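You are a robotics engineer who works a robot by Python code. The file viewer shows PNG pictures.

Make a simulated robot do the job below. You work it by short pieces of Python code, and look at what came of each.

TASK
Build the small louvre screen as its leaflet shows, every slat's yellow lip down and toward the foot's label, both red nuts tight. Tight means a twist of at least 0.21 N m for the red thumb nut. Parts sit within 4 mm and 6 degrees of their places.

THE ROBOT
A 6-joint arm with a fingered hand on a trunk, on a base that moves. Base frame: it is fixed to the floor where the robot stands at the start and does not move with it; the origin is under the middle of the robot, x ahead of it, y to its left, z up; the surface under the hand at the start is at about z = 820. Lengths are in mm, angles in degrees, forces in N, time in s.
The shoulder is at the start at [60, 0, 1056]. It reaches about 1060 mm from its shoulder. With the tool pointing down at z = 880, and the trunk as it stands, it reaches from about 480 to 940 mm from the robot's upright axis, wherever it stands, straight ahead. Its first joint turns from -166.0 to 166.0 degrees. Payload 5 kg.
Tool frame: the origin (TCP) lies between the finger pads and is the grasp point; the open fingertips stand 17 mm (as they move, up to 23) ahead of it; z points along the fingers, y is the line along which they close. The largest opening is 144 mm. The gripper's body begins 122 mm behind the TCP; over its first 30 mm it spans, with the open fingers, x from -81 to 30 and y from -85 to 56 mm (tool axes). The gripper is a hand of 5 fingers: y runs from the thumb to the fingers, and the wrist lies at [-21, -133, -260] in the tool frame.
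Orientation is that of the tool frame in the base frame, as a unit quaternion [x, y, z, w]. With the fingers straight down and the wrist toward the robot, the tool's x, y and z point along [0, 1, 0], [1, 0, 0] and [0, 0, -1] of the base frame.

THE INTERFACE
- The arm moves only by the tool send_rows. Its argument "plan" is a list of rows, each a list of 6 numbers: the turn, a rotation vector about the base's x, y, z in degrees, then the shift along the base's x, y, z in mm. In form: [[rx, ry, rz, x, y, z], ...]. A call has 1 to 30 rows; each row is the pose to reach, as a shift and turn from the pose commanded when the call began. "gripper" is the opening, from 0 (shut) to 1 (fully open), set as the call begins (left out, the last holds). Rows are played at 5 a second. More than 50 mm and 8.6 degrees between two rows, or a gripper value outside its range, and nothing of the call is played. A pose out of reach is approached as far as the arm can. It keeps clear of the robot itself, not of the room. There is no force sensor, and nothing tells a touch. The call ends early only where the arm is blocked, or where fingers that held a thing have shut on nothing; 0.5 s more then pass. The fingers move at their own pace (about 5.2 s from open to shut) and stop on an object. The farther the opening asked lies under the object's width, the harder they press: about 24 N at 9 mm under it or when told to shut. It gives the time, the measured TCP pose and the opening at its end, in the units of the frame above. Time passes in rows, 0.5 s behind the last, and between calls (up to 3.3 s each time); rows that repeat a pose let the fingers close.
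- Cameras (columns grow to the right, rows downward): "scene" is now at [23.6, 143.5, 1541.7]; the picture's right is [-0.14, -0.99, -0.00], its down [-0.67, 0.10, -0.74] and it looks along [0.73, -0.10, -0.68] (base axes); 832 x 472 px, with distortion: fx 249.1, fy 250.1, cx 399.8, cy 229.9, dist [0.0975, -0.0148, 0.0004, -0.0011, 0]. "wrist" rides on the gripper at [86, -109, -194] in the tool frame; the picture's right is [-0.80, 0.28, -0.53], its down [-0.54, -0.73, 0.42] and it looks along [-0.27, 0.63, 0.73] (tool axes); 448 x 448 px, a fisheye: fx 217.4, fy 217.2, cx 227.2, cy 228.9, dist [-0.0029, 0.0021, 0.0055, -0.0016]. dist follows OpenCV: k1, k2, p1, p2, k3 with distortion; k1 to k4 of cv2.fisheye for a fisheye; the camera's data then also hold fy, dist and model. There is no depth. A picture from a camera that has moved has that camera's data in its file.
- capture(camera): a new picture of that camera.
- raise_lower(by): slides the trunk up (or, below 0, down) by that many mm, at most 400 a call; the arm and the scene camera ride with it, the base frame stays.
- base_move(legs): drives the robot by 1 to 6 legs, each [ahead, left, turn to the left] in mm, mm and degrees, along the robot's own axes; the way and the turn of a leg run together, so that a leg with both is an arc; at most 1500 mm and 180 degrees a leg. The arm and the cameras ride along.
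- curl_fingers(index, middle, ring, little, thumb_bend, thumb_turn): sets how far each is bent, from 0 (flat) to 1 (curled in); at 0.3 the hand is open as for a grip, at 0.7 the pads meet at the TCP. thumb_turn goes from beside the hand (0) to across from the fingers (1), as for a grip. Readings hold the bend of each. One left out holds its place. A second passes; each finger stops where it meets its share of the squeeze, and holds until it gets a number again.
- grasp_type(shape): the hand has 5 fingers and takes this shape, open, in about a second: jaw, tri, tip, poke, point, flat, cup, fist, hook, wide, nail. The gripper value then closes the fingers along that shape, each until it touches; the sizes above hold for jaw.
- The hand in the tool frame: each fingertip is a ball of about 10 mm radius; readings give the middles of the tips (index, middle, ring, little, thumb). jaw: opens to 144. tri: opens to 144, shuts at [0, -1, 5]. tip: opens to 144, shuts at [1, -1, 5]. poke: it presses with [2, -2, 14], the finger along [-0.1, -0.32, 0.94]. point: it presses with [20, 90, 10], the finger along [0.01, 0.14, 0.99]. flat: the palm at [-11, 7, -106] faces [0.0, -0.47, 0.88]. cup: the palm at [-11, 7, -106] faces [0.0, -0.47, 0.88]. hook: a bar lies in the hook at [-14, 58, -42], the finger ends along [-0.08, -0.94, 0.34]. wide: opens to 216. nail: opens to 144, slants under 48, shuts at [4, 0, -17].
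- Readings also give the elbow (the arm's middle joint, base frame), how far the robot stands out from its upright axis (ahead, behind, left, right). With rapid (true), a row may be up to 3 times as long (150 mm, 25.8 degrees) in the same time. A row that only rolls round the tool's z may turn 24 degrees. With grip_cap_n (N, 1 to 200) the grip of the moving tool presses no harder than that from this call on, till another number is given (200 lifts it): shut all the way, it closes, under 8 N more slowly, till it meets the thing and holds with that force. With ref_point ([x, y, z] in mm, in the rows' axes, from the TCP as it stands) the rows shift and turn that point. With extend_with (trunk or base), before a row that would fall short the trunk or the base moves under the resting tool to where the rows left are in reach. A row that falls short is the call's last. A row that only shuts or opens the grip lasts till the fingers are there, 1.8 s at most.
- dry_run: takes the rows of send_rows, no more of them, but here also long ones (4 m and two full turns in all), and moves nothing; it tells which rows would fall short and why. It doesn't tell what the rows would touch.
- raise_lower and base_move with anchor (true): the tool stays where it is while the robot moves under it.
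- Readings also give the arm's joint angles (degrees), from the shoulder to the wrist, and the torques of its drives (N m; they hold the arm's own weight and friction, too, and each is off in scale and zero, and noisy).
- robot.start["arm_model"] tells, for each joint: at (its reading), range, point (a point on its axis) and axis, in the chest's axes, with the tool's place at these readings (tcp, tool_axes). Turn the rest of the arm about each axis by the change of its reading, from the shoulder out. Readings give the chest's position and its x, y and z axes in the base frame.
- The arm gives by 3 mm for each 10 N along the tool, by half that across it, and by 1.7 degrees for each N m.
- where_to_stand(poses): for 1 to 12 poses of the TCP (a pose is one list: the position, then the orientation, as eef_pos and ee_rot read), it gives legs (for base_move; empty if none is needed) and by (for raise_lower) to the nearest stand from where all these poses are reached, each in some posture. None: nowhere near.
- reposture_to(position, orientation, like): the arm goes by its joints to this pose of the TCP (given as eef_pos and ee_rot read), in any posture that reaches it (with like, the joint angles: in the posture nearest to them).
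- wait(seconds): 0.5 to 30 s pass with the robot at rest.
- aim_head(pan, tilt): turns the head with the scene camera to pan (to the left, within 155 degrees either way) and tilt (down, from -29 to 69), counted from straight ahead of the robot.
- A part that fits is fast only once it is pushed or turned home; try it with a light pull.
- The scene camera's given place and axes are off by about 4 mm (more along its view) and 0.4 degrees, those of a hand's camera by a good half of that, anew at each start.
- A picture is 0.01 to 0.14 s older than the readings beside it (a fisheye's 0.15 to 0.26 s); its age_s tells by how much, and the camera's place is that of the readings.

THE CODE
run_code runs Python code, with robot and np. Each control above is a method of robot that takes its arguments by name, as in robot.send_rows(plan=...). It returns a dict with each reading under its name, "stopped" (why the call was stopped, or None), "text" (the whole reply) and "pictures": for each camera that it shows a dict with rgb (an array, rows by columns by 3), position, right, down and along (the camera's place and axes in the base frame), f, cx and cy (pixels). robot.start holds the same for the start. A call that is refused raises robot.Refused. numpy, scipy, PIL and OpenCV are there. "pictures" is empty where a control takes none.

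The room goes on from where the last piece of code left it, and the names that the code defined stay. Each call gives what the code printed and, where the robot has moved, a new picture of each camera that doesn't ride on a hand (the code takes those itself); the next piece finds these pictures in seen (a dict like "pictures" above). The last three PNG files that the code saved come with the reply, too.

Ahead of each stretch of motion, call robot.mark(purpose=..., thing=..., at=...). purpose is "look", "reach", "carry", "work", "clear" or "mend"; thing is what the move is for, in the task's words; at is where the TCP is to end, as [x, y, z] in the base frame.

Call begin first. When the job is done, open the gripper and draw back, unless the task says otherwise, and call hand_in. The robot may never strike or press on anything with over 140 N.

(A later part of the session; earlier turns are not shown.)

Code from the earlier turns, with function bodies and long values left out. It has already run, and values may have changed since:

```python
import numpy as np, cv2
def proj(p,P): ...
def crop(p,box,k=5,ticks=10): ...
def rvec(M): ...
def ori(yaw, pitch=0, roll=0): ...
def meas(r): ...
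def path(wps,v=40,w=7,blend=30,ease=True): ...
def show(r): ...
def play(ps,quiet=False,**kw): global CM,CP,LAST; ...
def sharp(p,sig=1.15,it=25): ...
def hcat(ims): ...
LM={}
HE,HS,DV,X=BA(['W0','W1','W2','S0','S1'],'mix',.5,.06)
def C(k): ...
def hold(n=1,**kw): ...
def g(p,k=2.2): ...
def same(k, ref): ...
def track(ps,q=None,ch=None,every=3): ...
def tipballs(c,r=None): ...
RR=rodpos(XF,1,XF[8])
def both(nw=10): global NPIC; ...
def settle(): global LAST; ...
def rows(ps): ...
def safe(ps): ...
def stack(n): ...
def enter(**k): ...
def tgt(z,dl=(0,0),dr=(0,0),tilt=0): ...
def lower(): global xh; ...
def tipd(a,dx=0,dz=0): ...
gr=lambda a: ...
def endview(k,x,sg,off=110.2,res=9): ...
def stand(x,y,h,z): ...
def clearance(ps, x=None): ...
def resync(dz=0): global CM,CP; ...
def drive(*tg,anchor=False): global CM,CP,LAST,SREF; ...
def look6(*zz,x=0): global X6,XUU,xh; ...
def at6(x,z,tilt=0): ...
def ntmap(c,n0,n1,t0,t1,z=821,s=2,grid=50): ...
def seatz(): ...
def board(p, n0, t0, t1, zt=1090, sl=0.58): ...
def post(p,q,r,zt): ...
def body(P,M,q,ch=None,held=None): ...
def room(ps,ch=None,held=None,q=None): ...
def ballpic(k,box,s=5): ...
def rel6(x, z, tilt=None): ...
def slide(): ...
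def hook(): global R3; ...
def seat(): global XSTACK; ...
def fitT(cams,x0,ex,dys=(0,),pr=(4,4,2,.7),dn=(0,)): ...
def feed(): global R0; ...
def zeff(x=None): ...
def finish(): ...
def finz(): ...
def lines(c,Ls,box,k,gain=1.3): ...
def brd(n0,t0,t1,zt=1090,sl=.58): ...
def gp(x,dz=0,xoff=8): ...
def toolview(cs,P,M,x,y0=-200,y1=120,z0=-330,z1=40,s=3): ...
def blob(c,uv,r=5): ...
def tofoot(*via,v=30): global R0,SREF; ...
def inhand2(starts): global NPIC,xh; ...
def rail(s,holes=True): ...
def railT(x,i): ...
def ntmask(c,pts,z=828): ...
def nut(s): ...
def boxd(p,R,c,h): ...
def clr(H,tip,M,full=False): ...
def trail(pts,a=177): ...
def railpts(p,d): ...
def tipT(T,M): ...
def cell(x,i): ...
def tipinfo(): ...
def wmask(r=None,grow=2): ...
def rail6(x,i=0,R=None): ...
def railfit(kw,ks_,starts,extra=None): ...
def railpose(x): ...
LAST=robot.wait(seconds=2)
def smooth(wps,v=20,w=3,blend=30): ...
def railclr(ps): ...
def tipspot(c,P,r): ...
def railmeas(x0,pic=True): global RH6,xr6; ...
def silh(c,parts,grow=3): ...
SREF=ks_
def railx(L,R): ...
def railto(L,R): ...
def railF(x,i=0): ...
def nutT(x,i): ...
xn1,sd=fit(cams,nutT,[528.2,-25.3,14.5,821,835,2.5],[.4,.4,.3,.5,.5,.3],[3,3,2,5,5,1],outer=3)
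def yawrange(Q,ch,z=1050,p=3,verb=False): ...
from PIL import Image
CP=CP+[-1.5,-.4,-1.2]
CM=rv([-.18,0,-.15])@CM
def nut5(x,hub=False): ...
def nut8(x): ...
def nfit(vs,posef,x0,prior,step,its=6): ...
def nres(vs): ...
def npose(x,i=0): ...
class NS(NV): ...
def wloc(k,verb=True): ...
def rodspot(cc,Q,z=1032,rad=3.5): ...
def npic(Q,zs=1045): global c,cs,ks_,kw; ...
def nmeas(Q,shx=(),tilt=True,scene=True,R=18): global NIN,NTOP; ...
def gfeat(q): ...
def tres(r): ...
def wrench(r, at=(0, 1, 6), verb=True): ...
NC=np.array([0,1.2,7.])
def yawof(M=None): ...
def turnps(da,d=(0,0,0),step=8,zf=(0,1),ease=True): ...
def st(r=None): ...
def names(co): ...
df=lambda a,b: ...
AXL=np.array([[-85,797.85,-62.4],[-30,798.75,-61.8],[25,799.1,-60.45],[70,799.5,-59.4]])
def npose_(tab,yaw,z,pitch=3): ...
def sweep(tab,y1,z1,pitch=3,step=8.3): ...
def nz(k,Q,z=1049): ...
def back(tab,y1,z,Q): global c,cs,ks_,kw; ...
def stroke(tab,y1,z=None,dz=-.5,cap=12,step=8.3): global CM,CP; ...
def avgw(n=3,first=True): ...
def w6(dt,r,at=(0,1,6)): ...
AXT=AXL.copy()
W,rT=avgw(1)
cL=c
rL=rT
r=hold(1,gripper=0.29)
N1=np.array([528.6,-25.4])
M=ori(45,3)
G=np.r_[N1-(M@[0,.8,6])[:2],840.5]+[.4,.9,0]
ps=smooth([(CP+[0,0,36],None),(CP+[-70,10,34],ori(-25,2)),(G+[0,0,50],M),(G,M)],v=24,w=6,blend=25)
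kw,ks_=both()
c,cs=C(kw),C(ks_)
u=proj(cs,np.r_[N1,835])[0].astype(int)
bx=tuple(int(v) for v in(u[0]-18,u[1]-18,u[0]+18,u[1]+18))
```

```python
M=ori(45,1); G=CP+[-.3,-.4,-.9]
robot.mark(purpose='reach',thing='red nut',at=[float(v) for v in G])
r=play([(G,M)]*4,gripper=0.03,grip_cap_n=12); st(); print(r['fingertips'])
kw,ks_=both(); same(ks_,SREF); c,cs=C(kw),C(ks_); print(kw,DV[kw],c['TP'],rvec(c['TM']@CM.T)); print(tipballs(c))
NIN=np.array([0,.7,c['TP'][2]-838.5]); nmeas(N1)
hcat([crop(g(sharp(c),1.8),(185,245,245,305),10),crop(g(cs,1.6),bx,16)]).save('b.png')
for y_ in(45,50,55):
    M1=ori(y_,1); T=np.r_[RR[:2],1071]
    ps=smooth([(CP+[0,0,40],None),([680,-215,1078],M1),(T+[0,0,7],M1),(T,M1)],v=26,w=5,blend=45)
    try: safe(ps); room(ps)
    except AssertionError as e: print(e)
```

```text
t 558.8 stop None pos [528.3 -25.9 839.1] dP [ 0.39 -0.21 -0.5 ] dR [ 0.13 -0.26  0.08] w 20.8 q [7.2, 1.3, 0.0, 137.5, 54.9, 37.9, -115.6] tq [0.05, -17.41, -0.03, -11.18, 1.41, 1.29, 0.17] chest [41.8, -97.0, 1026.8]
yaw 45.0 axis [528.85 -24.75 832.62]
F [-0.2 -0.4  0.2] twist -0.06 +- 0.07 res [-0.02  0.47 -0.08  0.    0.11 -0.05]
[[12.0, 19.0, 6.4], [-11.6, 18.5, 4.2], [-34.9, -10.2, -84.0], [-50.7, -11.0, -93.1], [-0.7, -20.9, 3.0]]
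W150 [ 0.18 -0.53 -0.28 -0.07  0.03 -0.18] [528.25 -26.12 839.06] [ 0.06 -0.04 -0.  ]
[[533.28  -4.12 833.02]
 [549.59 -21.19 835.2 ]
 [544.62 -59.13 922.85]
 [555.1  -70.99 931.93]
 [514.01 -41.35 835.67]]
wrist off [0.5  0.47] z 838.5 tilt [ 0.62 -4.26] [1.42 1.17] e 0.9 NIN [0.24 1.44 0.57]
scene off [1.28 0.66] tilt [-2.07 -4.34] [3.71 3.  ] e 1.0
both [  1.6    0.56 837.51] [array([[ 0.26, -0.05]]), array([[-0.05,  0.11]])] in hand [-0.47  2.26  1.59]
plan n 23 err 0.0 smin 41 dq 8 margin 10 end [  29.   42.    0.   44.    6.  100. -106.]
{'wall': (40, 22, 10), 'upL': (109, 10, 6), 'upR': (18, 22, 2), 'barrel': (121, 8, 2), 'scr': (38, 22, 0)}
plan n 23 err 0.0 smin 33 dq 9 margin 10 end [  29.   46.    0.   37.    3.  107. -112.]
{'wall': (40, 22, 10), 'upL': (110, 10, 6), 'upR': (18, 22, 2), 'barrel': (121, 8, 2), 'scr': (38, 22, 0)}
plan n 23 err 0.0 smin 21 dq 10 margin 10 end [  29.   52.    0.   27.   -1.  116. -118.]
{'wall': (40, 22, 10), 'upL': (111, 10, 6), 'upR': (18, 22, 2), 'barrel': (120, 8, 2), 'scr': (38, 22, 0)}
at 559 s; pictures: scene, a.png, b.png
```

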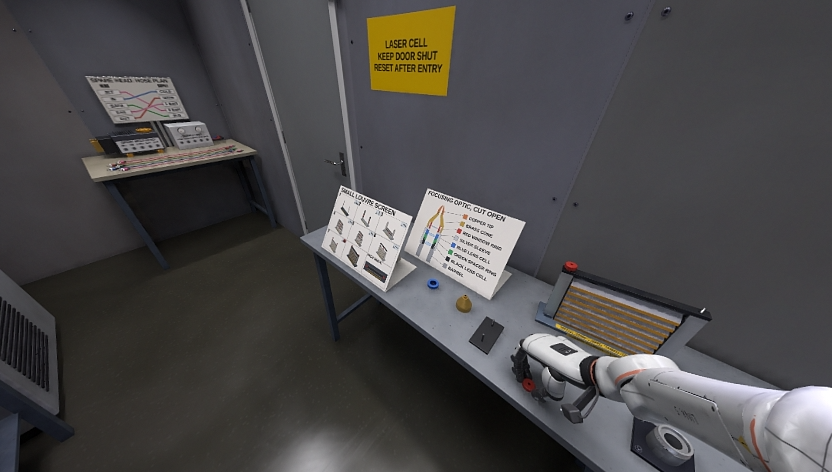

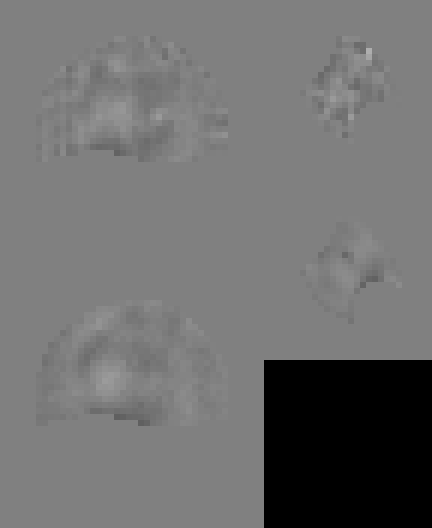

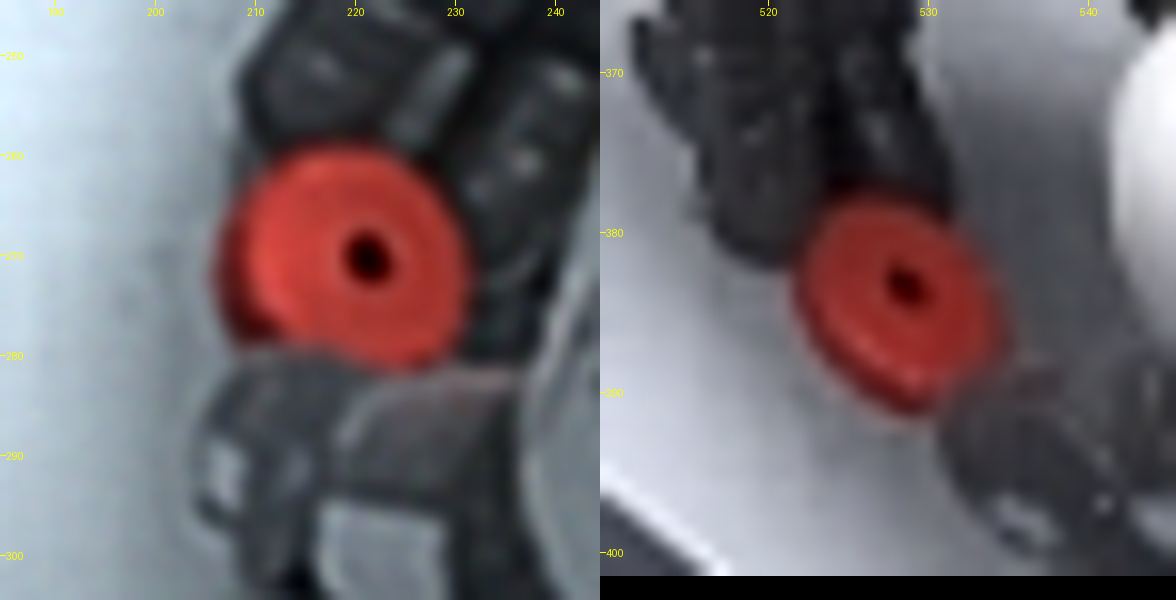

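```python
M1=ori(49,1); T=np.r_[RR[:2]+[.3,.8]-(M1@NC)[:2],1069]
robot.mark(purpose='carry',thing='red nut',at=[float(v) for v in T])
ps=smooth([(CP+[0,0,40],None),([680,-215,1076],M1),(T+[0,0,8],M1),(T,M1)],v=26,w=5,blend=45); safe(ps); room(ps)
play(ps); r0=settle(); st(); print(r0['fingertips'])
npic(RR,1055); nmeas(RR); print(rodspot(c,RR,1029),rodspot(cs,RR,1033,2.5))
Image.fromarray(c['rgb']).resize((896,896),Image.LANCZOS).save('w.png')
```

```text
plan n 23 err 0.0 smin 36 dq 8 margin 10 end [  29.   45.    0.   39.    4.  105. -110.]
{'wall': (40, 22, 10), 'upL': (109, 10, 6), 'upR': (17, 22, 2), 'barrel': (120, 8, 2), 'scr': (36, 22, 0)}
t 564.6 stop None pos [ 774.3 -310.  1068. ] dP [ 0.68 -0.1  -1.  ] dR [0.24 0.04 0.14] w 19.0 q [29.3, 45.4, 0.0, 39.0, 3.8, 105.8, -110.5] tq [0.09, -38.41, -0.14, -13.52, 2.3, 1.18, 0.28] chest [43.0, -97.3, 1027.2]
yaw 49.0 axis [ 774.49 -308.91 1062.02]
F [0.2 0.  0.6] twist -0.02 +- 0.08 res [ 0.14  1.09 -0.07 -0.09  0.03 -0.02]
[[13.6, 19.0, 6.0], [-11.6, 18.5, 4.2], [-35.9, -5.7, -92.4], [-53.7, -6.4, -100.5], [-0.8, -21.0, 4.0]]
W151 d [ 0.6  -0.46 -0.05  0.09  0.24 -0.09] -> [ 0.19 -0.65 -0.27 -0.04  0.31 -0.11]
TP [ 774.3  -310.69 1068.78] [ 0.21  0.45 -0.08]
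wrist off [0.68 0.14] z 1068.2 tilt [-0.6  -0.33] [1.09 1.13] e 1.1 NIN [0.3  1.21 0.57]
scene off [-0.58 -0.5 ] tilt [-0.1  -2.69] [1.41 1.39] e 1.5
both [  -0.1    -0.26 1068.49] [array([[-0.34,  0.39]]), array([[-0.18, -0.27]])] in hand [0.64 0.4  0.3 ]
(array([-0.23,  0.97]), -0.475377129628647) (array([0.5 , 0.87]), -0.7287665205188653)
at 565 s; pictures: scene, b.png, a.png, w.png
```

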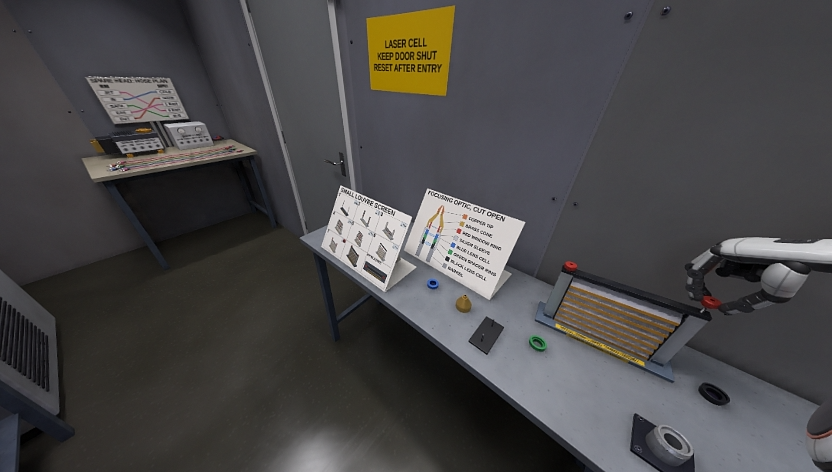

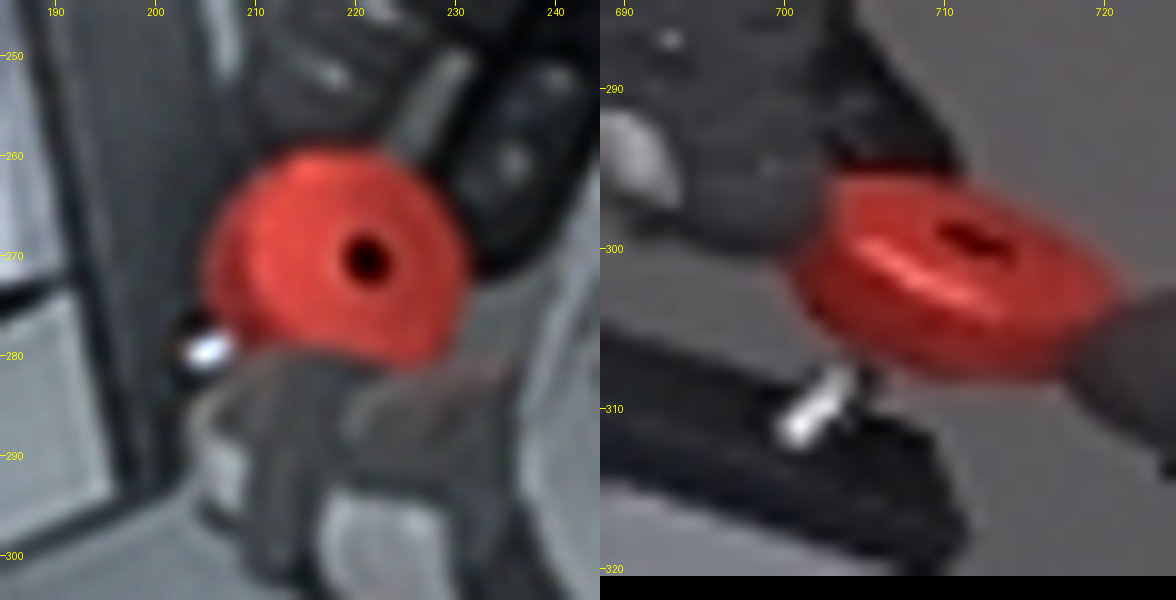

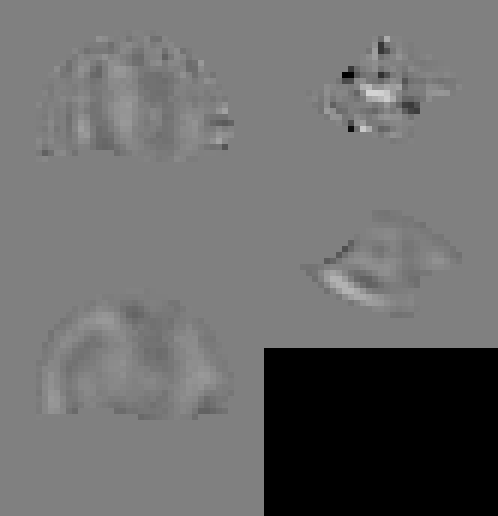

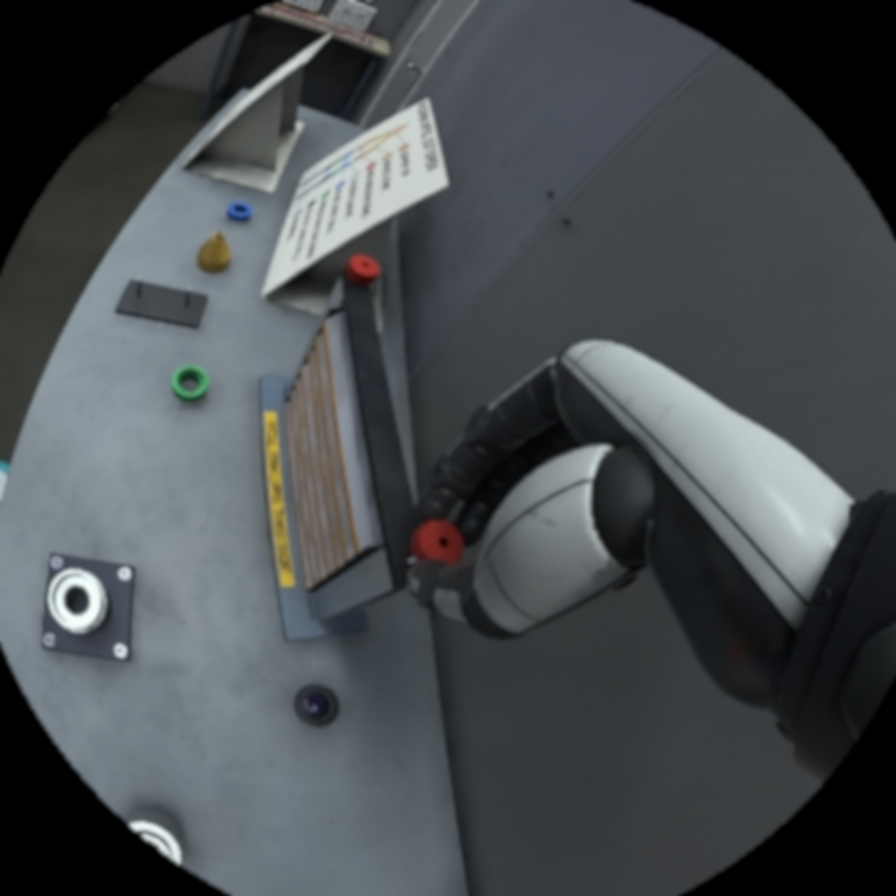

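```python
P=CP+[-.3,-.2,0]
robot.mark(purpose='carry',thing='red nut',at=[float(v) for v in P-[0,0,18.6]])
r=play(safe([(P-[0,0,d],CM) for d in(2,4.5,6.5,8.2,9.5)])); W=st()
if W[2]<3 and np.hypot(*W[:2])<3.5:
    P=P+np.r_[W[:2]*.2,0]
    r=play(safe([(P-[0,0,d],CM) for d in(11.5,14,16,17.5,18.6)])); W=st()
npic(RR,1050); nmeas(RR)
```

```text
plan n 5 err 0.0 smin 38 dq 2 margin 38 end [  29.   44.    0.   42.    5.  103. -111.]
t 566.3 stop None pos [ 774.9 -310.5 1060.1] dP [ 1.58 -0.4   0.6 ] dR [0.24 0.04 0.14] w 19.0 q [29.3, 44.8, 0.0, 41.2, 4.7, 104.1, -110.7] tq [0.01, -38.06, -0.12, -13.4, 2.45, 1.06, 0.21] chest [43.0, -97.3, 1027.2]
yaw 49.0 axis [ 774.19 -309.11 1052.52]
F [ 0.1 -0.4  0.8] twist -0.01 +- 0.08 res [-0.06  0.35  0.7   0.01  0.03 -0.  ]
plan n 5 err 0.0 smin 41 dq 1 margin 41 end [  29.   44.    0.   44.    6.  102. -111.]
t 567.5 stop None pos [ 773.7 -312.1 1051.3] dP [ 0.37 -1.93  0.9 ] dR [0.13 0.08 0.14] w 18.9 q [29.4, 44.3, 0.0, 43.1, 5.5, 102.3, -110.9] tq [-0.05, -36.16, 0.28, -12.39, 2.05, 1.54, 0.31] chest [43.2, -97.3, 1027.2]
yaw 49.0 axis [ 774.2  -309.18 1043.42]
F [ 2.6 -1.3  2.8] twist -0.0 +- 0.08 res [-0.12  2.15  1.77 -0.39  0.52  0.09]
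W152 d [ 0.82 -0.72  0.08  0.1   0.34 -0.15] -> [ 0.59 -0.91  0.01  0.08  0.37 -0.23]
TP [ 774.19 -311.4  1050.93] [ 0.24  0.38 -0.12]
wrist off [ 1.16 -0.29] z 1050.4 tilt [-0.91  0.7 ] [1.04 0.99] e 1.1 NIN [0.04 1.82 0.58]
scene off [ 0.84 -1.36] tilt [-0.5  -1.79] [1.39 1.19] e 1.6
both [   0.17   -0.65 1051.21] [array([[-0.22,  0.25]]), array([[-0.11, -0.17]])] in hand [ 0.56  0.91 -0.26]
at 568 s; pictures: scene, b.png, a.png
```

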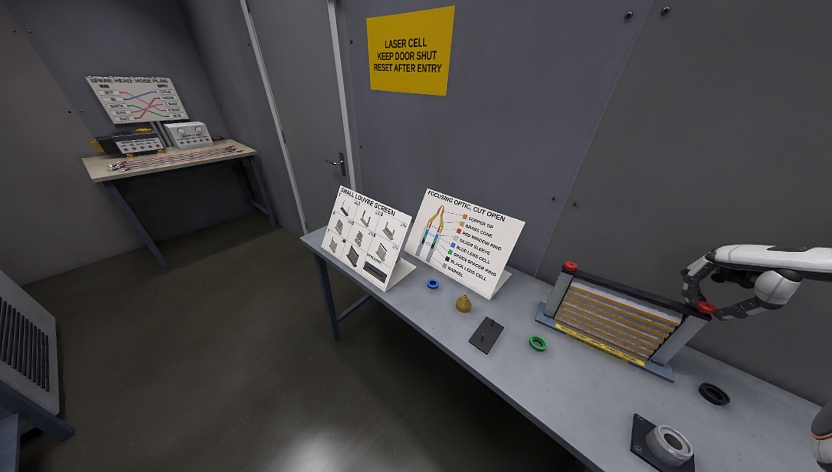

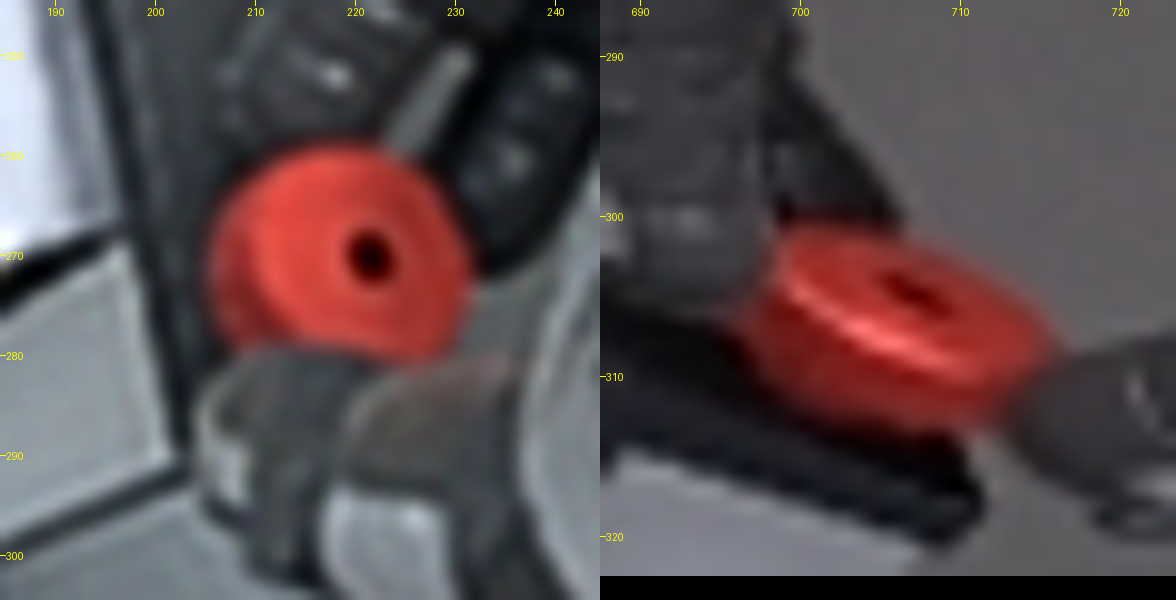

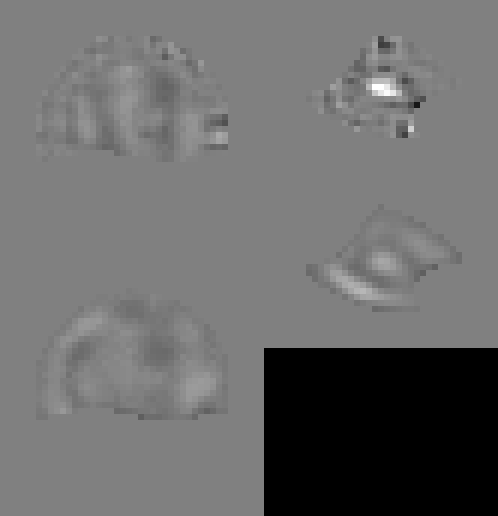

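```python
b_=np.array([774.7,-309.5])
AXR=np.array([[-95,*(b_+[-3.2,-1.3])],[-49,*(b_+[-1.9,-1.25])],[6,*(b_+[-1.2,-.5])],[49,*b_]])
ps=sweep(AXR,-25,1042.2,pitch=1); safe(ps); room(ps)
robot.mark(purpose='work',thing='red nut',at=[float(v) for v in ps[-1][0]])
r=play(ps); W=st()
if np.abs(W[:3]).max()<8 and W[3]<.15:
    AXR[:3,1:]+=.25*W[:2]
    ps=sweep(AXR,-97,1042.0,pitch=1); safe(ps); o=room(ps); assert o['wall'][0]>25
    robot.mark(purpose='work',thing='red nut',at=[float(v) for v in ps[-1][0]])
    r=play(ps); W=st(); print(r['fingertips'])
kw,ks_=both(); same(ks_,SREF); c,cs=C(kw),C(ks_)
Image.fromarray(c['rgb']).resize((896,896),Image.LANCZOS).save('w.png')
```

```text
plan n 10 err 0.0 smin 47 dq 15 margin 47 end [ 18.  19.   0.  82. -19.  48.  -2.]
{'wall': (41, 0, 10), 'upR': (6, 8, 0), 'scr': (17, 9, 0)}
t 570.0 stop None pos [ 771.9 -310.2 1051. ] dP [-0.01 -0.34  1.82] dR [ 0.24 -0.3   0.09] w 18.9 q [18.4, 19.1, 0.0, 82.0, -18.3, 47.7, -2.5] tq [0.05, -28.83, 0.32, -13.95, 0.01, -1.38, 0.21] chest [42.5, -96.8, 1027.2]
yaw -25.0 axis [ 773.11 -310.42 1042.2 ]
F [ 0.3 -0.1  3.8] twist 0.07 +- 0.07 res [-0.02  2.5   2.36 -0.04  0.51 -0.  ]
plan n 10 err 0.0 smin 43 dq 13 margin 48 end [  7.  40.   0.  50. -73. 109.  56.]
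{'wall': (39, 9, 20), 'upR': (6, 0, 0), 'scr': (16, 1, 0)}
t 572.4 stop None pos [ 773.2 -308.  1050.2] dP [1.45 1.51 1.22] dR [-0.51 -0.26 -0.11] w 21.2 q [6.3, 40.0, 0.0, 50.5, -73.6, 109.3, 56.3] tq [1.88, -35.53, 0.08, -12.25, -2.46, -0.46, 0.06] chest [41.7, -96.1, 1026.1]
yaw -97.0 axis [ 771.58 -310.82 1042.  ]
F [3.8 1.8 1.6] twist 0.02 +- 0.07 res [ 1.8   1.18  1.78 -0.4   0.55 -0.15]
[[12.6, 18.0, 4.4], [-13.4, 17.0, 4.5], [-35.9, -5.7, -92.4], [-53.7, -6.4, -100.5], [0.4, -22.2, 3.0]]
at 572 s; pictures: scene, w.png
```

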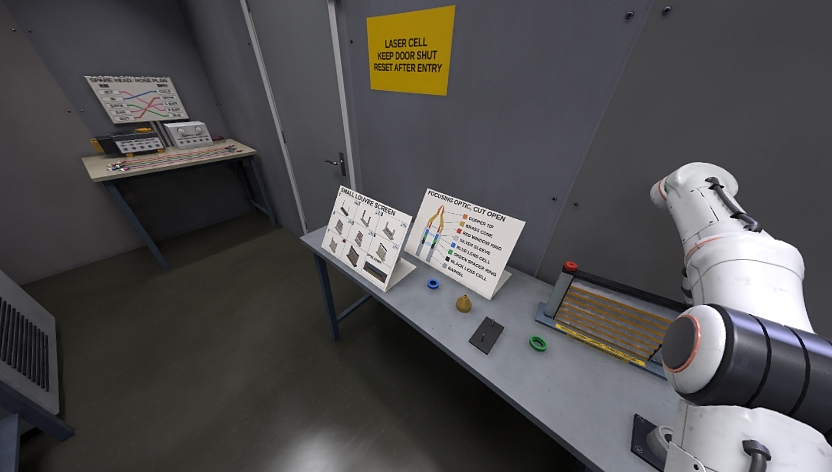

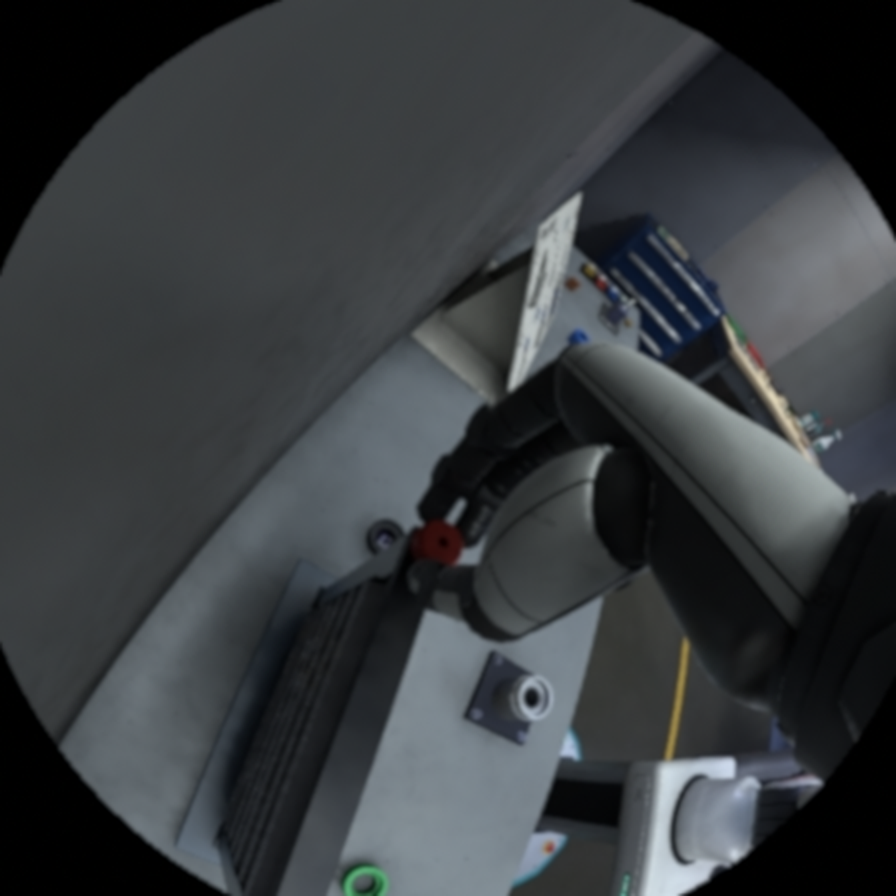

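```python
AXR[0,1:]+=[1.0,.5]; ZR=[]
for i in range(4):
    ZR.append(back(AXR,54,1041.9,RR))
    W=stroke(AXR,-100,None,dz=-.4)
    if W[3]>.12 or np.abs(W[:3]).max()>6: break
    AXR[0,1:]+=.12*W[:2]
print(np.array(ZR),AXR)
```

```text
plan n 21 err 0.0 smin 31 dq 14 margin 33 end [  29.   49.    0.   35.    1.  110. -116.]
t 578.0 stop None pos [ 774.9 -311.3 1048.1] dP [ 0.91 -0.83 -0.8 ] dR [0.07 0.22 0.11] w 35.7 q [28.9, 48.8, 0.0, 35.5, 1.2, 109.8, -116.2] tq [-0.59, -38.68, -0.23, -13.69, 2.44, 1.15, 0.26] chest [42.4, -96.8, 1026.8]
yaw 54.0 axis [ 774.7 -309.5 1041.9]
F [-0.6 -0.6  1. ] twist 0.06 +- 0.08 res [-0.66  0.56  0.15  0.04 -0.03  0.05]
extra 0.9
scene loc [-0.23  0.34 -0.56 -0.09  0.01  0.05] [ 0.27  0.54 -0.56]
S154 top z 1050.47 +- 0.14 dy -0.74
plan n 21 err 0.0 smin 32 dq 15 margin 34 end [  7.  42.   0.  46. -74. 114.  55.]
t 583.3 stop None pos [ 773.8 -307.9 1048.3] dP [ 1.01  1.24 -0.2 ] dR [-0.14 -0.33  0.02] w 18.8 q [6.7, 42.0, 0.0, 47.1, -74.2, 113.1, 55.6] tq [0.61, -37.46, 0.21, -14.36, -2.24, -0.62, 0.05] chest [44.2, -97.8, 1027.4]
yaw -100.0 axis [ 772.58 -310.32 1041.5 ]
F [ 2.8 -0.1 -1.3] twist -0.04 +- 0.07 res [ 0.53 -0.26 -0.46 -0.24  0.39 -0.16]
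[[13.1, 19.2, 5.8], [-12.4, 18.4, 5.5], [-34.7, -6.9, -93.8], [-52.9, -8.3, -100.2], [1.1, -20.8, 4.4]] extra 0.6
plan n 21 err 0.0 smin 34 dq 15 margin 35 end [  29.   48.    0.   37.    2.  109. -116.]
t 588.8 stop None pos [ 774.3 -312.  1048.9] dP [ 0.31 -1.53  0.  ] dR [-0.07 -0.22 -0.11] w 34.9 q [29.0, 48.6, 0.0, 35.9, 1.5, 109.3, -116.2] tq [-0.67, -38.66, -0.02, -13.36, 2.3, 1.32, 0.24] chest [42.1, -97.4, 1027.5]
yaw 54.0 axis [ 774.7 -309.5 1041.9]
F [ 0.5 -0.8  1.3] twist -0.02 +- 0.08 res [-0.74  0.55  0.5  -0.11  0.15  0.02]
extra 0.8
scene loc [-0.22  0.34 -0.57 -0.08  0.01  0.05] [ 0.28  0.44 -0.57]
S155 top z 1049.75 +- 0.16 dy -0.89
plan n 21 err 0.0 smin 33 dq 15 margin 34 end [  7.  43.   0.  46. -74. 114.  55.]
t 594.0 stop None pos [ 773.8 -308.2 1048.2] dP [ 0.67  0.95 -0.3 ] dR [-0.39 -0.54 -0.1 ] w 21.5 q [6.6, 41.6, 0.0, 47.8, -74.0, 112.4, 56.2] tq [0.9, -38.08, 0.4, -14.04, -2.43, -0.53, 0.05] chest [42.0, -96.4, 1027.6]
yaw -100.0 axis [ 772.92 -310.34 1041.5 ]
F [ 3.7  0.1 -1.9] twist -0.0 +- 0.07 res [ 0.82 -0.99 -0.12 -0.42  0.47 -0.16]
[[12.0, 18.9, 5.4], [-12.1, 17.8, 5.5], [-35.1, -5.9, -93.4], [-52.1, -7.9, -99.8], [-0.4, -21.4, 3.5]] extra 0.5
plan n 21 err 0.0 smin 32 dq 15 margin 34 end [  29.   49.    0.   36.    1.  110. -116.]
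t 599.5 stop None pos [ 772.9 -310.3 1048.1] dP [-1.09  0.17 -0.8 ] dR [ 0.22 -0.07 -0.  ] w 36.3 q [29.0, 48.6, 0.0, 35.9, 1.6, 109.6, -116.2] tq [0.45, -38.48, -0.24, -13.43, 2.24, 1.26, 0.23] chest [43.1, -96.7, 1026.4]
yaw 54.0 axis [ 774.7 -309.5 1041.9]
F [0.8 0.1 0.7] twist 0.0 +- 0.08 res [ 0.38  0.71  0.42 -0.18  0.07  0.02]
extra 0.8
scene loc [-0.23  0.34 -0.57 -0.09  0.01  0.05] [ 0.27  0.54 -0.57]
S156 top z 1049.47 +- 0.15 dy -0.9
plan n 21 err 0.0 smin 33 dq 15 margin 34 end [  7.  42.   0.  46. -75. 114.  54.]
t 605.4 stop None pos [ 774.2 -307.7 1050. ] dP [0.62 1.44 1.5 ] dR [-0.01 -0.11  0.24] w 19.7 q [6.8, 42.3, 0.0, 46.5, -74.2, 113.4, 54.7] tq [2.2, -37.43, 0.04, -13.61, -2.54, -1.09, 0.22] chest [43.1, -96.3, 1027.4]
yaw -100.0 axis [ 773.37 -310.32 1041.5 ]
F [1.4 2.3 0.3] twist 0.03 +- 0.07 res [ 2.12 -0.14  0.29 -0.55 -0.07  0.01]
[[12.7, 19.1, 5.1], [-13.3, 18.0, 5.5], [-36.6, -6.1, -93.6], [-53.4, -6.2, -100.2], [1.1, -20.8, 4.0]] extra 1.2
plan n 21 err 0.0 smin 33 dq 15 margin 34 end [  29.   49.    0.   36.    1.  109. -116.]
t 611.6 stop None pos [ 774.3 -310.6 1048.7] dP [ 0.31 -0.13 -0.2 ] dR [0.   0.   0.11] w 34.6 q [28.9, 48.9, 0.0, 35.4, 1.3, 109.9, -116.3] tq [-0.25, -38.94, 0.42, -13.24, 2.34, 1.14, 0.24] chest [42.6, -97.6, 1026.4]
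yaw 54.0 axis [ 774.7 -309.5 1041.9]
F [-0.1 -0.3  1.1] twist 0.03 +- 0.08 res [-0.32  0.32  0.59 -0.07 -0.05  0.03]
extra 1.5
scene loc [-0.25  0.34 -0.56 -0.09  0.01  0.05] [ 0.25  0.54 -0.56]
S157 top z 1049.07 +- 0.16 dy -0.87
plan n 21 err 0.0 smin 33 dq 15 margin 34 end [  7.  43.   0.  46. -75. 114.  54.]
t 616.6 stop None pos [ 774.6 -307.4 1046.5] dP [ 0.85  1.47 -2.  ] dR [-0.51 -0.53 -0.1 ] w 21.7 q [6.5, 42.1, 0.0, 47.1, -74.4, 113.0, 55.7] tq [0.29, -38.95, -0.1, -14.92, -2.36, -1.65, 0.4] chest [43.0, -96.1, 1026.9]
yaw -100.0 axis [ 773.54 -310.05 1041.5 ]
F [-2.4  0.8 -1.7] twist 0.03 +- 0.07 res [ 0.21 -1.72 -1.02 -0.35 -0.64  0.19]
[[12.2, 20.3, 4.9], [-12.0, 18.7, 5.4], [-36.1, -6.2, -93.8], [-51.7, -7.7, -101.1], [-0.8, -19.7, 4.4]] extra 0.3
[1050.47 1049.75 1049.47 1049.07] [[ -95.    773.26 -309.95]
 [ -49.    772.88 -310.77]
 [   6.    773.58 -310.02]
 [  49.    774.7  -309.5 ]]
at 617 s; pictures: scene, b.png
```

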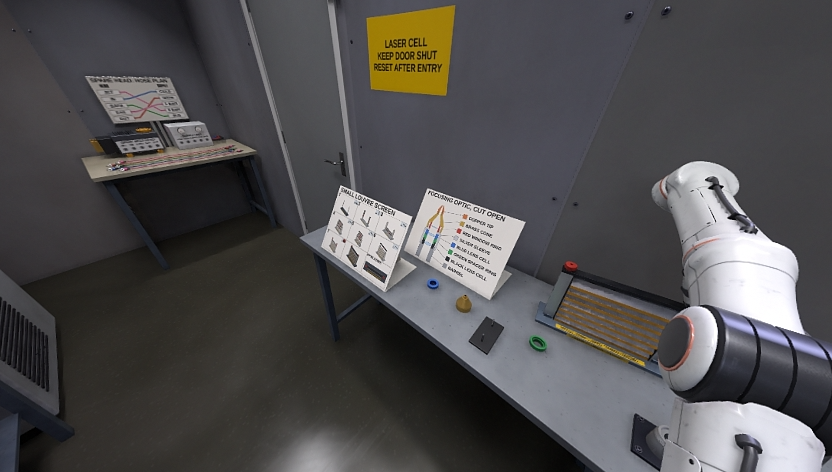

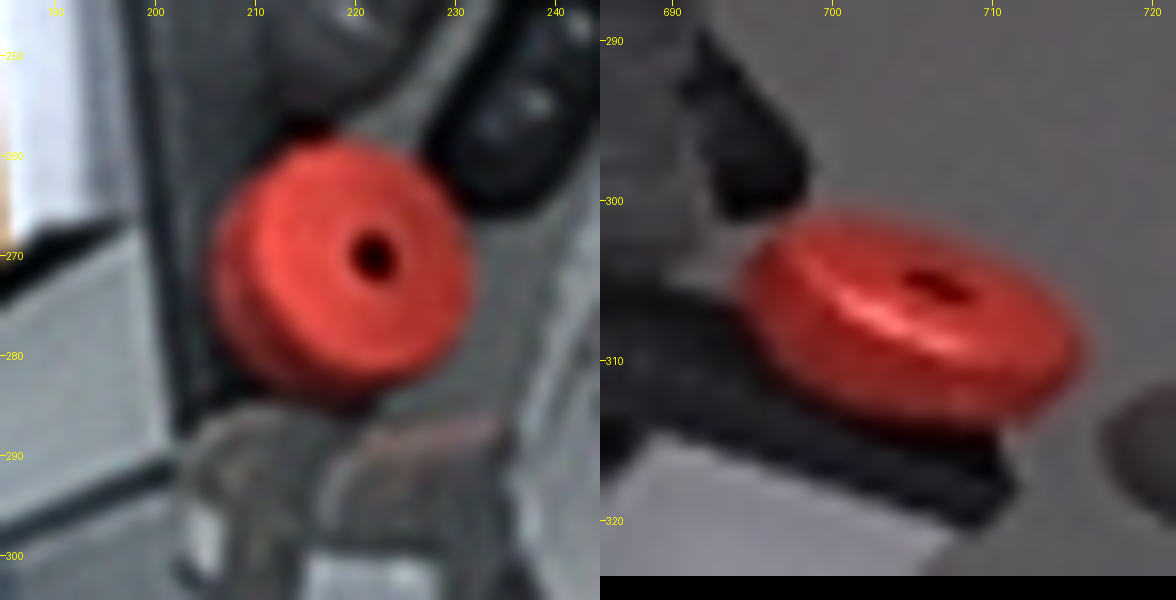

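```python
for i in range(4):
    ZR.append(back(AXR,54,1041.2,RR))
    W=stroke(AXR,-100,None,dz=-.2)
    if W[3]>.12 or np.abs(W[:3]).max()>6: break
    AXR[0,1:]+=.06*W[:2]
print(np.array(ZR),AXR)
```

```text
plan n 21 err 0.0 smin 33 dq 15 margin 34 end [  29.   49.    0.   36.    1.  109. -116.]
t 622.2 stop None pos [ 774.7 -310.6 1047.4] dP [ 0.71 -0.13 -0.8 ] dR [ 0.18 -0.18 -0.  ] w 36.1 q [29.0, 48.5, 0.0, 36.2, 1.8, 109.1, -116.1] tq [0.12, -38.27, 0.14, -13.24, 2.23, 1.22, 0.21] chest [41.4, -97.8, 1026.7]
yaw 54.0 axis [ 774.7 -309.5 1041.2]
F [ 0.6 -0.2  1.2] twist -0.02 +- 0.08 res [ 0.05  0.92  0.63 -0.19  0.05 -0.01]
extra 0.9
scene loc [-0.29  0.32 -0.53 -0.09  0.01  0.06] [ 0.21  0.62 -0.53]
S158 top z 1048.75 +- 0.15 dy -0.99
plan n 21 err 0.0 smin 32 dq 15 margin 34 end [  7.  43.   0.  46. -75. 114.  54.]
t 628.0 stop None pos [ 773.4 -308.1 1047.1] dP [-0.07  0.67 -0.9 ] dR [-0.02 -0.23  0.36] w 21.0 q [6.8, 42.1, 0.0, 46.9, -74.1, 113.0, 55.1] tq [1.26, -37.11, -0.02, -13.31, -2.22, -1.06, 0.21] chest [41.5, -97.3, 1026.7]
yaw -100.0 axis [ 773.26 -309.95 1041.  ]
F [0.7 1.3 0.8] twist 0.01 +- 0.07 res [ 1.18  0.13  0.6  -0.23 -0.05 -0.  ]
[[13.5, 19.8, 5.5], [-13.7, 16.8, 4.7], [-35.7, -6.0, -93.1], [-52.2, -8.4, -99.9], [-0.1, -21.8, 4.8]] extra 1.1
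plan n 21 err 0.0 smin 32 dq 15 margin 34 end [  29.   49.    0.   36.    1.  110. -116.]
t 633.7 stop None pos [ 775.  -310.  1048.7] dP [1.01 0.47 0.5 ] dR [ 0.22 -0.07 -0.  ] w 36.3 q [29.0, 48.5, 0.0, 36.2, 1.8, 109.1, -116.2] tq [-0.16, -37.76, 0.04, -13.81, 2.33, 1.25, 0.27] chest [41.4, -97.9, 1026.7]
yaw 54.0 axis [ 774.7 -309.5 1041.2]
F [ 0.1 -0.4  1.2] twist 0.06 +- 0.08 res [-0.23  1.42  0.06 -0.09  0.07  0.05]
extra 1.0
scene loc [-0.23  0.35 -0.57 -0.09  0.01  0.06] [ 0.27  0.55 -0.57]
S159 top z 1048.49 +- 0.16 dy -0.71
plan n 21 err 0.0 smin 32 dq 15 margin 34 end [  7.  43.   0.  46. -75. 114.  54.]
t 639.0 stop None pos [ 774.  -308.7 1048.3] dP [ 0.49 -0.01  0.3 ] dR [-0.49 -0.3  -0.1 ] w 20.2 q [6.6, 42.2, 0.0, 46.8, -74.5, 113.2, 55.5] tq [1.47, -38.15, 0.18, -15.12, -2.88, -1.92, 0.51] chest [42.1, -97.6, 1028.0]
yaw -100.0 axis [ 773.3  -309.87 1041.  ]
F [-2.9  2.9 -1.4] twist 0.08 +- 0.07 res [ 1.39 -0.9  -1.22 -0.87 -0.9   0.3 ]
[[12.3, 18.8, 5.4], [-12.2, 18.1, 4.6], [-36.2, -6.9, -93.1], [-51.9, -7.8, -100.5], [-2.1, -20.9, 4.5]] extra 0.6
plan n 21 err 0.0 smin 33 dq 15 margin 34 end [  29.   49.    0.   36.    2.  109. -116.]
t 644.9 stop None pos [ 775.1 -310.4 1047.8] dP [ 1.11  0.07 -0.4 ] dR [ 0.07  0.22 -0.  ] w 34.6 q [28.9, 48.9, 0.0, 35.4, 1.3, 109.8, -116.1] tq [-0.48, -38.42, 0.04, -13.68, 2.32, 1.3, 0.27] chest [42.6, -97.3, 1027.6]
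yaw 54.0 axis [ 774.7 -309.5 1041.2]
F [ 0.3 -0.6  1.1] twist 0.03 +- 0.08 res [-0.55  0.85  0.16 -0.09  0.12  0.06]
extra 1.2
scene loc [-0.26  0.33 -0.54 -0.09  0.01  0.05] [ 0.24  0.63 -0.54]
S160 top z 1048.06 +- 0.16 dy -0.76
plan n 21 err 0.0 smin 33 dq 15 margin 34 end [  7.  42.   0.  46. -74. 114.  55.]
t 650.1 stop None pos [ 773.  -308.1 1048.3] dP [-0.33  0.41  0.3 ] dR [-0.51 -0.53 -0.33] w 22.2 q [6.6, 42.0, 0.0, 47.3, -74.2, 112.8, 56.1] tq [1.79, -39.12, 0.13, -15.51, -3.03, -1.98, 0.47] chest [42.8, -97.2, 1027.3]
yaw -100.0 axis [ 773.13 -309.69 1041.  ]
F [-2.4  3.  -2.4] twist 0.04 +- 0.07 res [ 1.71 -1.92 -1.6  -1.02 -0.98  0.26]
[[11.8, 19.2, 4.4], [-12.3, 17.5, 5.4], [-35.8, -5.7, -93.8], [-52.0, -8.0, -99.8], [-0.9, -20.8, 3.1]] extra 0.5
plan n 21 err 0.0 smin 33 dq 15 margin 34 end [  29.   48.    0.   36.    2.  109. -116.]
t 655.6 stop None pos [ 774.3 -311.4 1048. ] dP [ 0.31 -0.93 -0.2 ] dR [0.07 0.22 0.25] w 36.2 q [28.9, 49.0, 0.0, 35.3, 1.2, 110.0, -116.5] tq [1.85, -38.07, -0.22, -13.35, 2.4, 1.13, 0.16] chest [42.4, -96.0, 1027.1]
yaw 54.0 axis [ 774.7 -309.5 1041.2]
F [ 0.3  0.9 -0.2] twist -0.01 +- 0.08 res [ 1.78  1.21  0.48 -0.01 -0.06 -0.05]
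extra 0.8
scene loc [-0.23  0.34 -0.57 -0.08  0.01  0.05] [ 0.37  0.54 -0.57]
S161 top z 1047.73 +- 0.15 dy -0.93
plan n 21 err 0.0 smin 32 dq 15 margin 34 end [  7.  43.   0.  46. -74. 114.  55.]
t 660.9 stop None pos [ 774.7 -308.7 1047.6] dP [ 1.51 -0.37 -0.4 ] dR [-0.4  -0.66 -0.1 ] w 22.5 q [6.6, 41.7, 0.0, 47.7, -74.1, 112.5, 56.3] tq [1.81, -37.8, -0.09, -14.82, -2.98, -1.35, 0.3] chest [42.2, -96.0, 1027.5]
yaw -100.0 axis [ 772.98 -309.51 1041.  ]
F [ 0.5  2.6 -1.8] twist 0.03 +- 0.07 res [ 1.73 -0.68 -0.91 -0.97 -0.35  0.09]
[[12.5, 18.7, 4.9], [-12.2, 18.2, 4.9], [-35.2, -5.7, -92.1], [-51.5, -8.3, -99.7], [-1.1, -20.9, 3.3]] extra 0.6
[1050.47 1049.75 1049.47 1049.07 1048.75 1048.49 1048.06 1047.73] [[ -95.    773.01 -309.36]
 [ -49.    772.88 -310.77]
 [   6.    773.58 -310.02]
 [  49.    774.7  -309.5 ]]
at 661 s; pictures: scene, b.png
```

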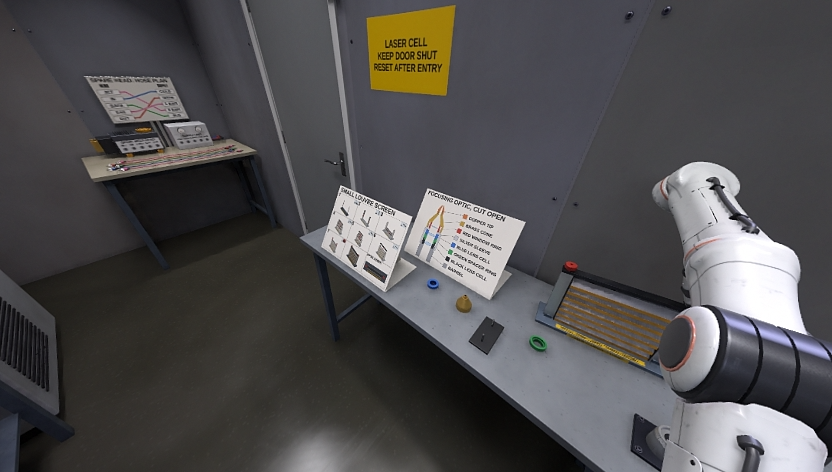

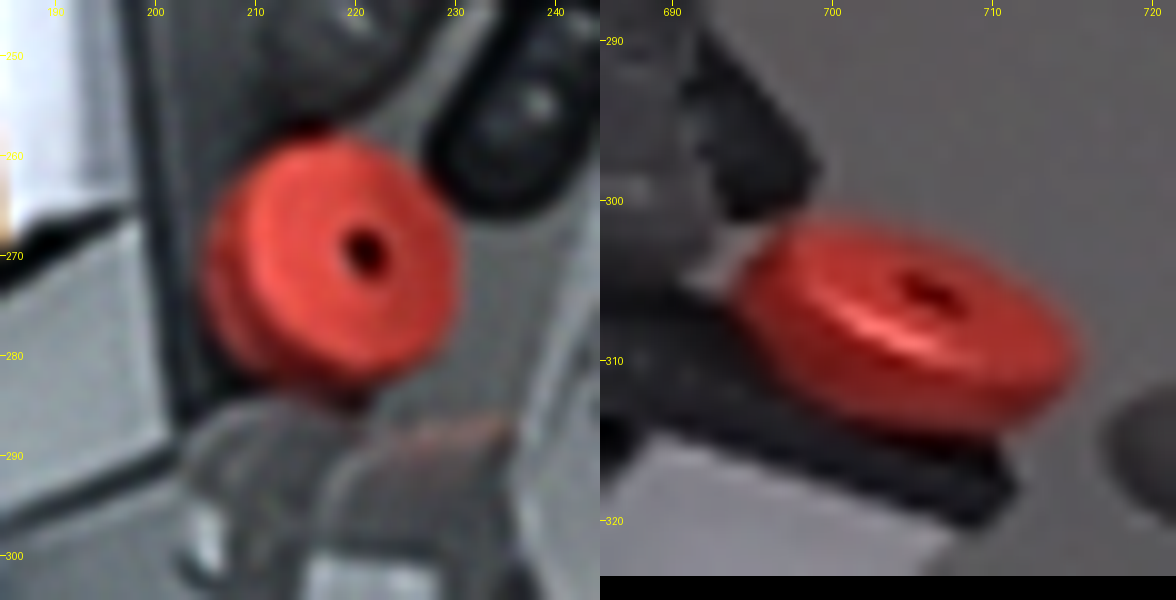

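```python
AXR[3,2]+=.4
for i in range(2):
    ZR.append(back(AXR,54,1040.9,RR))
    if i and ZR[-2]-ZR[-1]<.15: break
    W=stroke(AXR,-100,None,dz=-.3)
    if W[3]>.1 or np.abs(W[:3]).max()>6: break
print(np.array(ZR))
```

```text
plan n 21 err 0.0 smin 33 dq 15 margin 34 end [  29.   49.    0.   36.    2.  109. -116.]
t 666.4 stop None pos [ 775.4 -310.8 1048.7] dP [ 1.41 -0.73  0.8 ] dR [ 0.18  0.18 -0.11] w 36.5 q [28.9, 48.9, 0.0, 35.4, 1.3, 109.8, -116.1] tq [-0.48, -38.22, 0.13, -13.9, 2.32, 1.26, 0.24] chest [43.3, -97.2, 1027.0]
yaw 54.0 axis [ 774.7 -309.1 1040.9]
F [ 0.1 -0.5  1.1] twist 0.01 +- 0.08 res [-0.55  1.05 -0.06 -0.09  0.08  0.03]
extra 0.8
scene loc [-0.23  0.34 -0.57 -0.09  0.01  0.05] [ 0.48  0.54 -0.57]
S162 top z 1047.01 +- 0.15 dy -1.08
plan n 21 err 0.0 smin 34 dq 15 margin 35 end [  7.  42.   0.  47. -74. 114.  55.]
t 671.8 stop None pos [ 773.9 -308.7 1047.4] dP [ 0.68 -0.52 -0.2 ] dR [-0.14 -0.33  0.24] w 19.7 q [6.7, 42.1, 0.0, 46.9, -74.1, 113.0, 55.2] tq [-0.19, -37.65, -0.27, -14.09, -2.17, -1.13, 0.44] chest [43.4, -96.7, 1027.0]
yaw -100.0 axis [ 773.01 -309.36 1040.6 ]
F [-1.2  0.2 -0.7] twist 0.18 +- 0.07 res [-0.27 -0.41 -0.18 -0.18 -0.12  0.23]
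[[12.8, 18.5, 4.6], [-11.9, 18.2, 4.7], [-35.9, -5.3, -93.0], [-53.1, -8.0, -99.7], [-0.9, -21.6, 3.8]] extra 0.7
[1050.47 1049.75 1049.47 1049.07 1048.75 1048.49 1048.06 1047.73 1047.01]
at 672 s; pictures: scene, b.png
```

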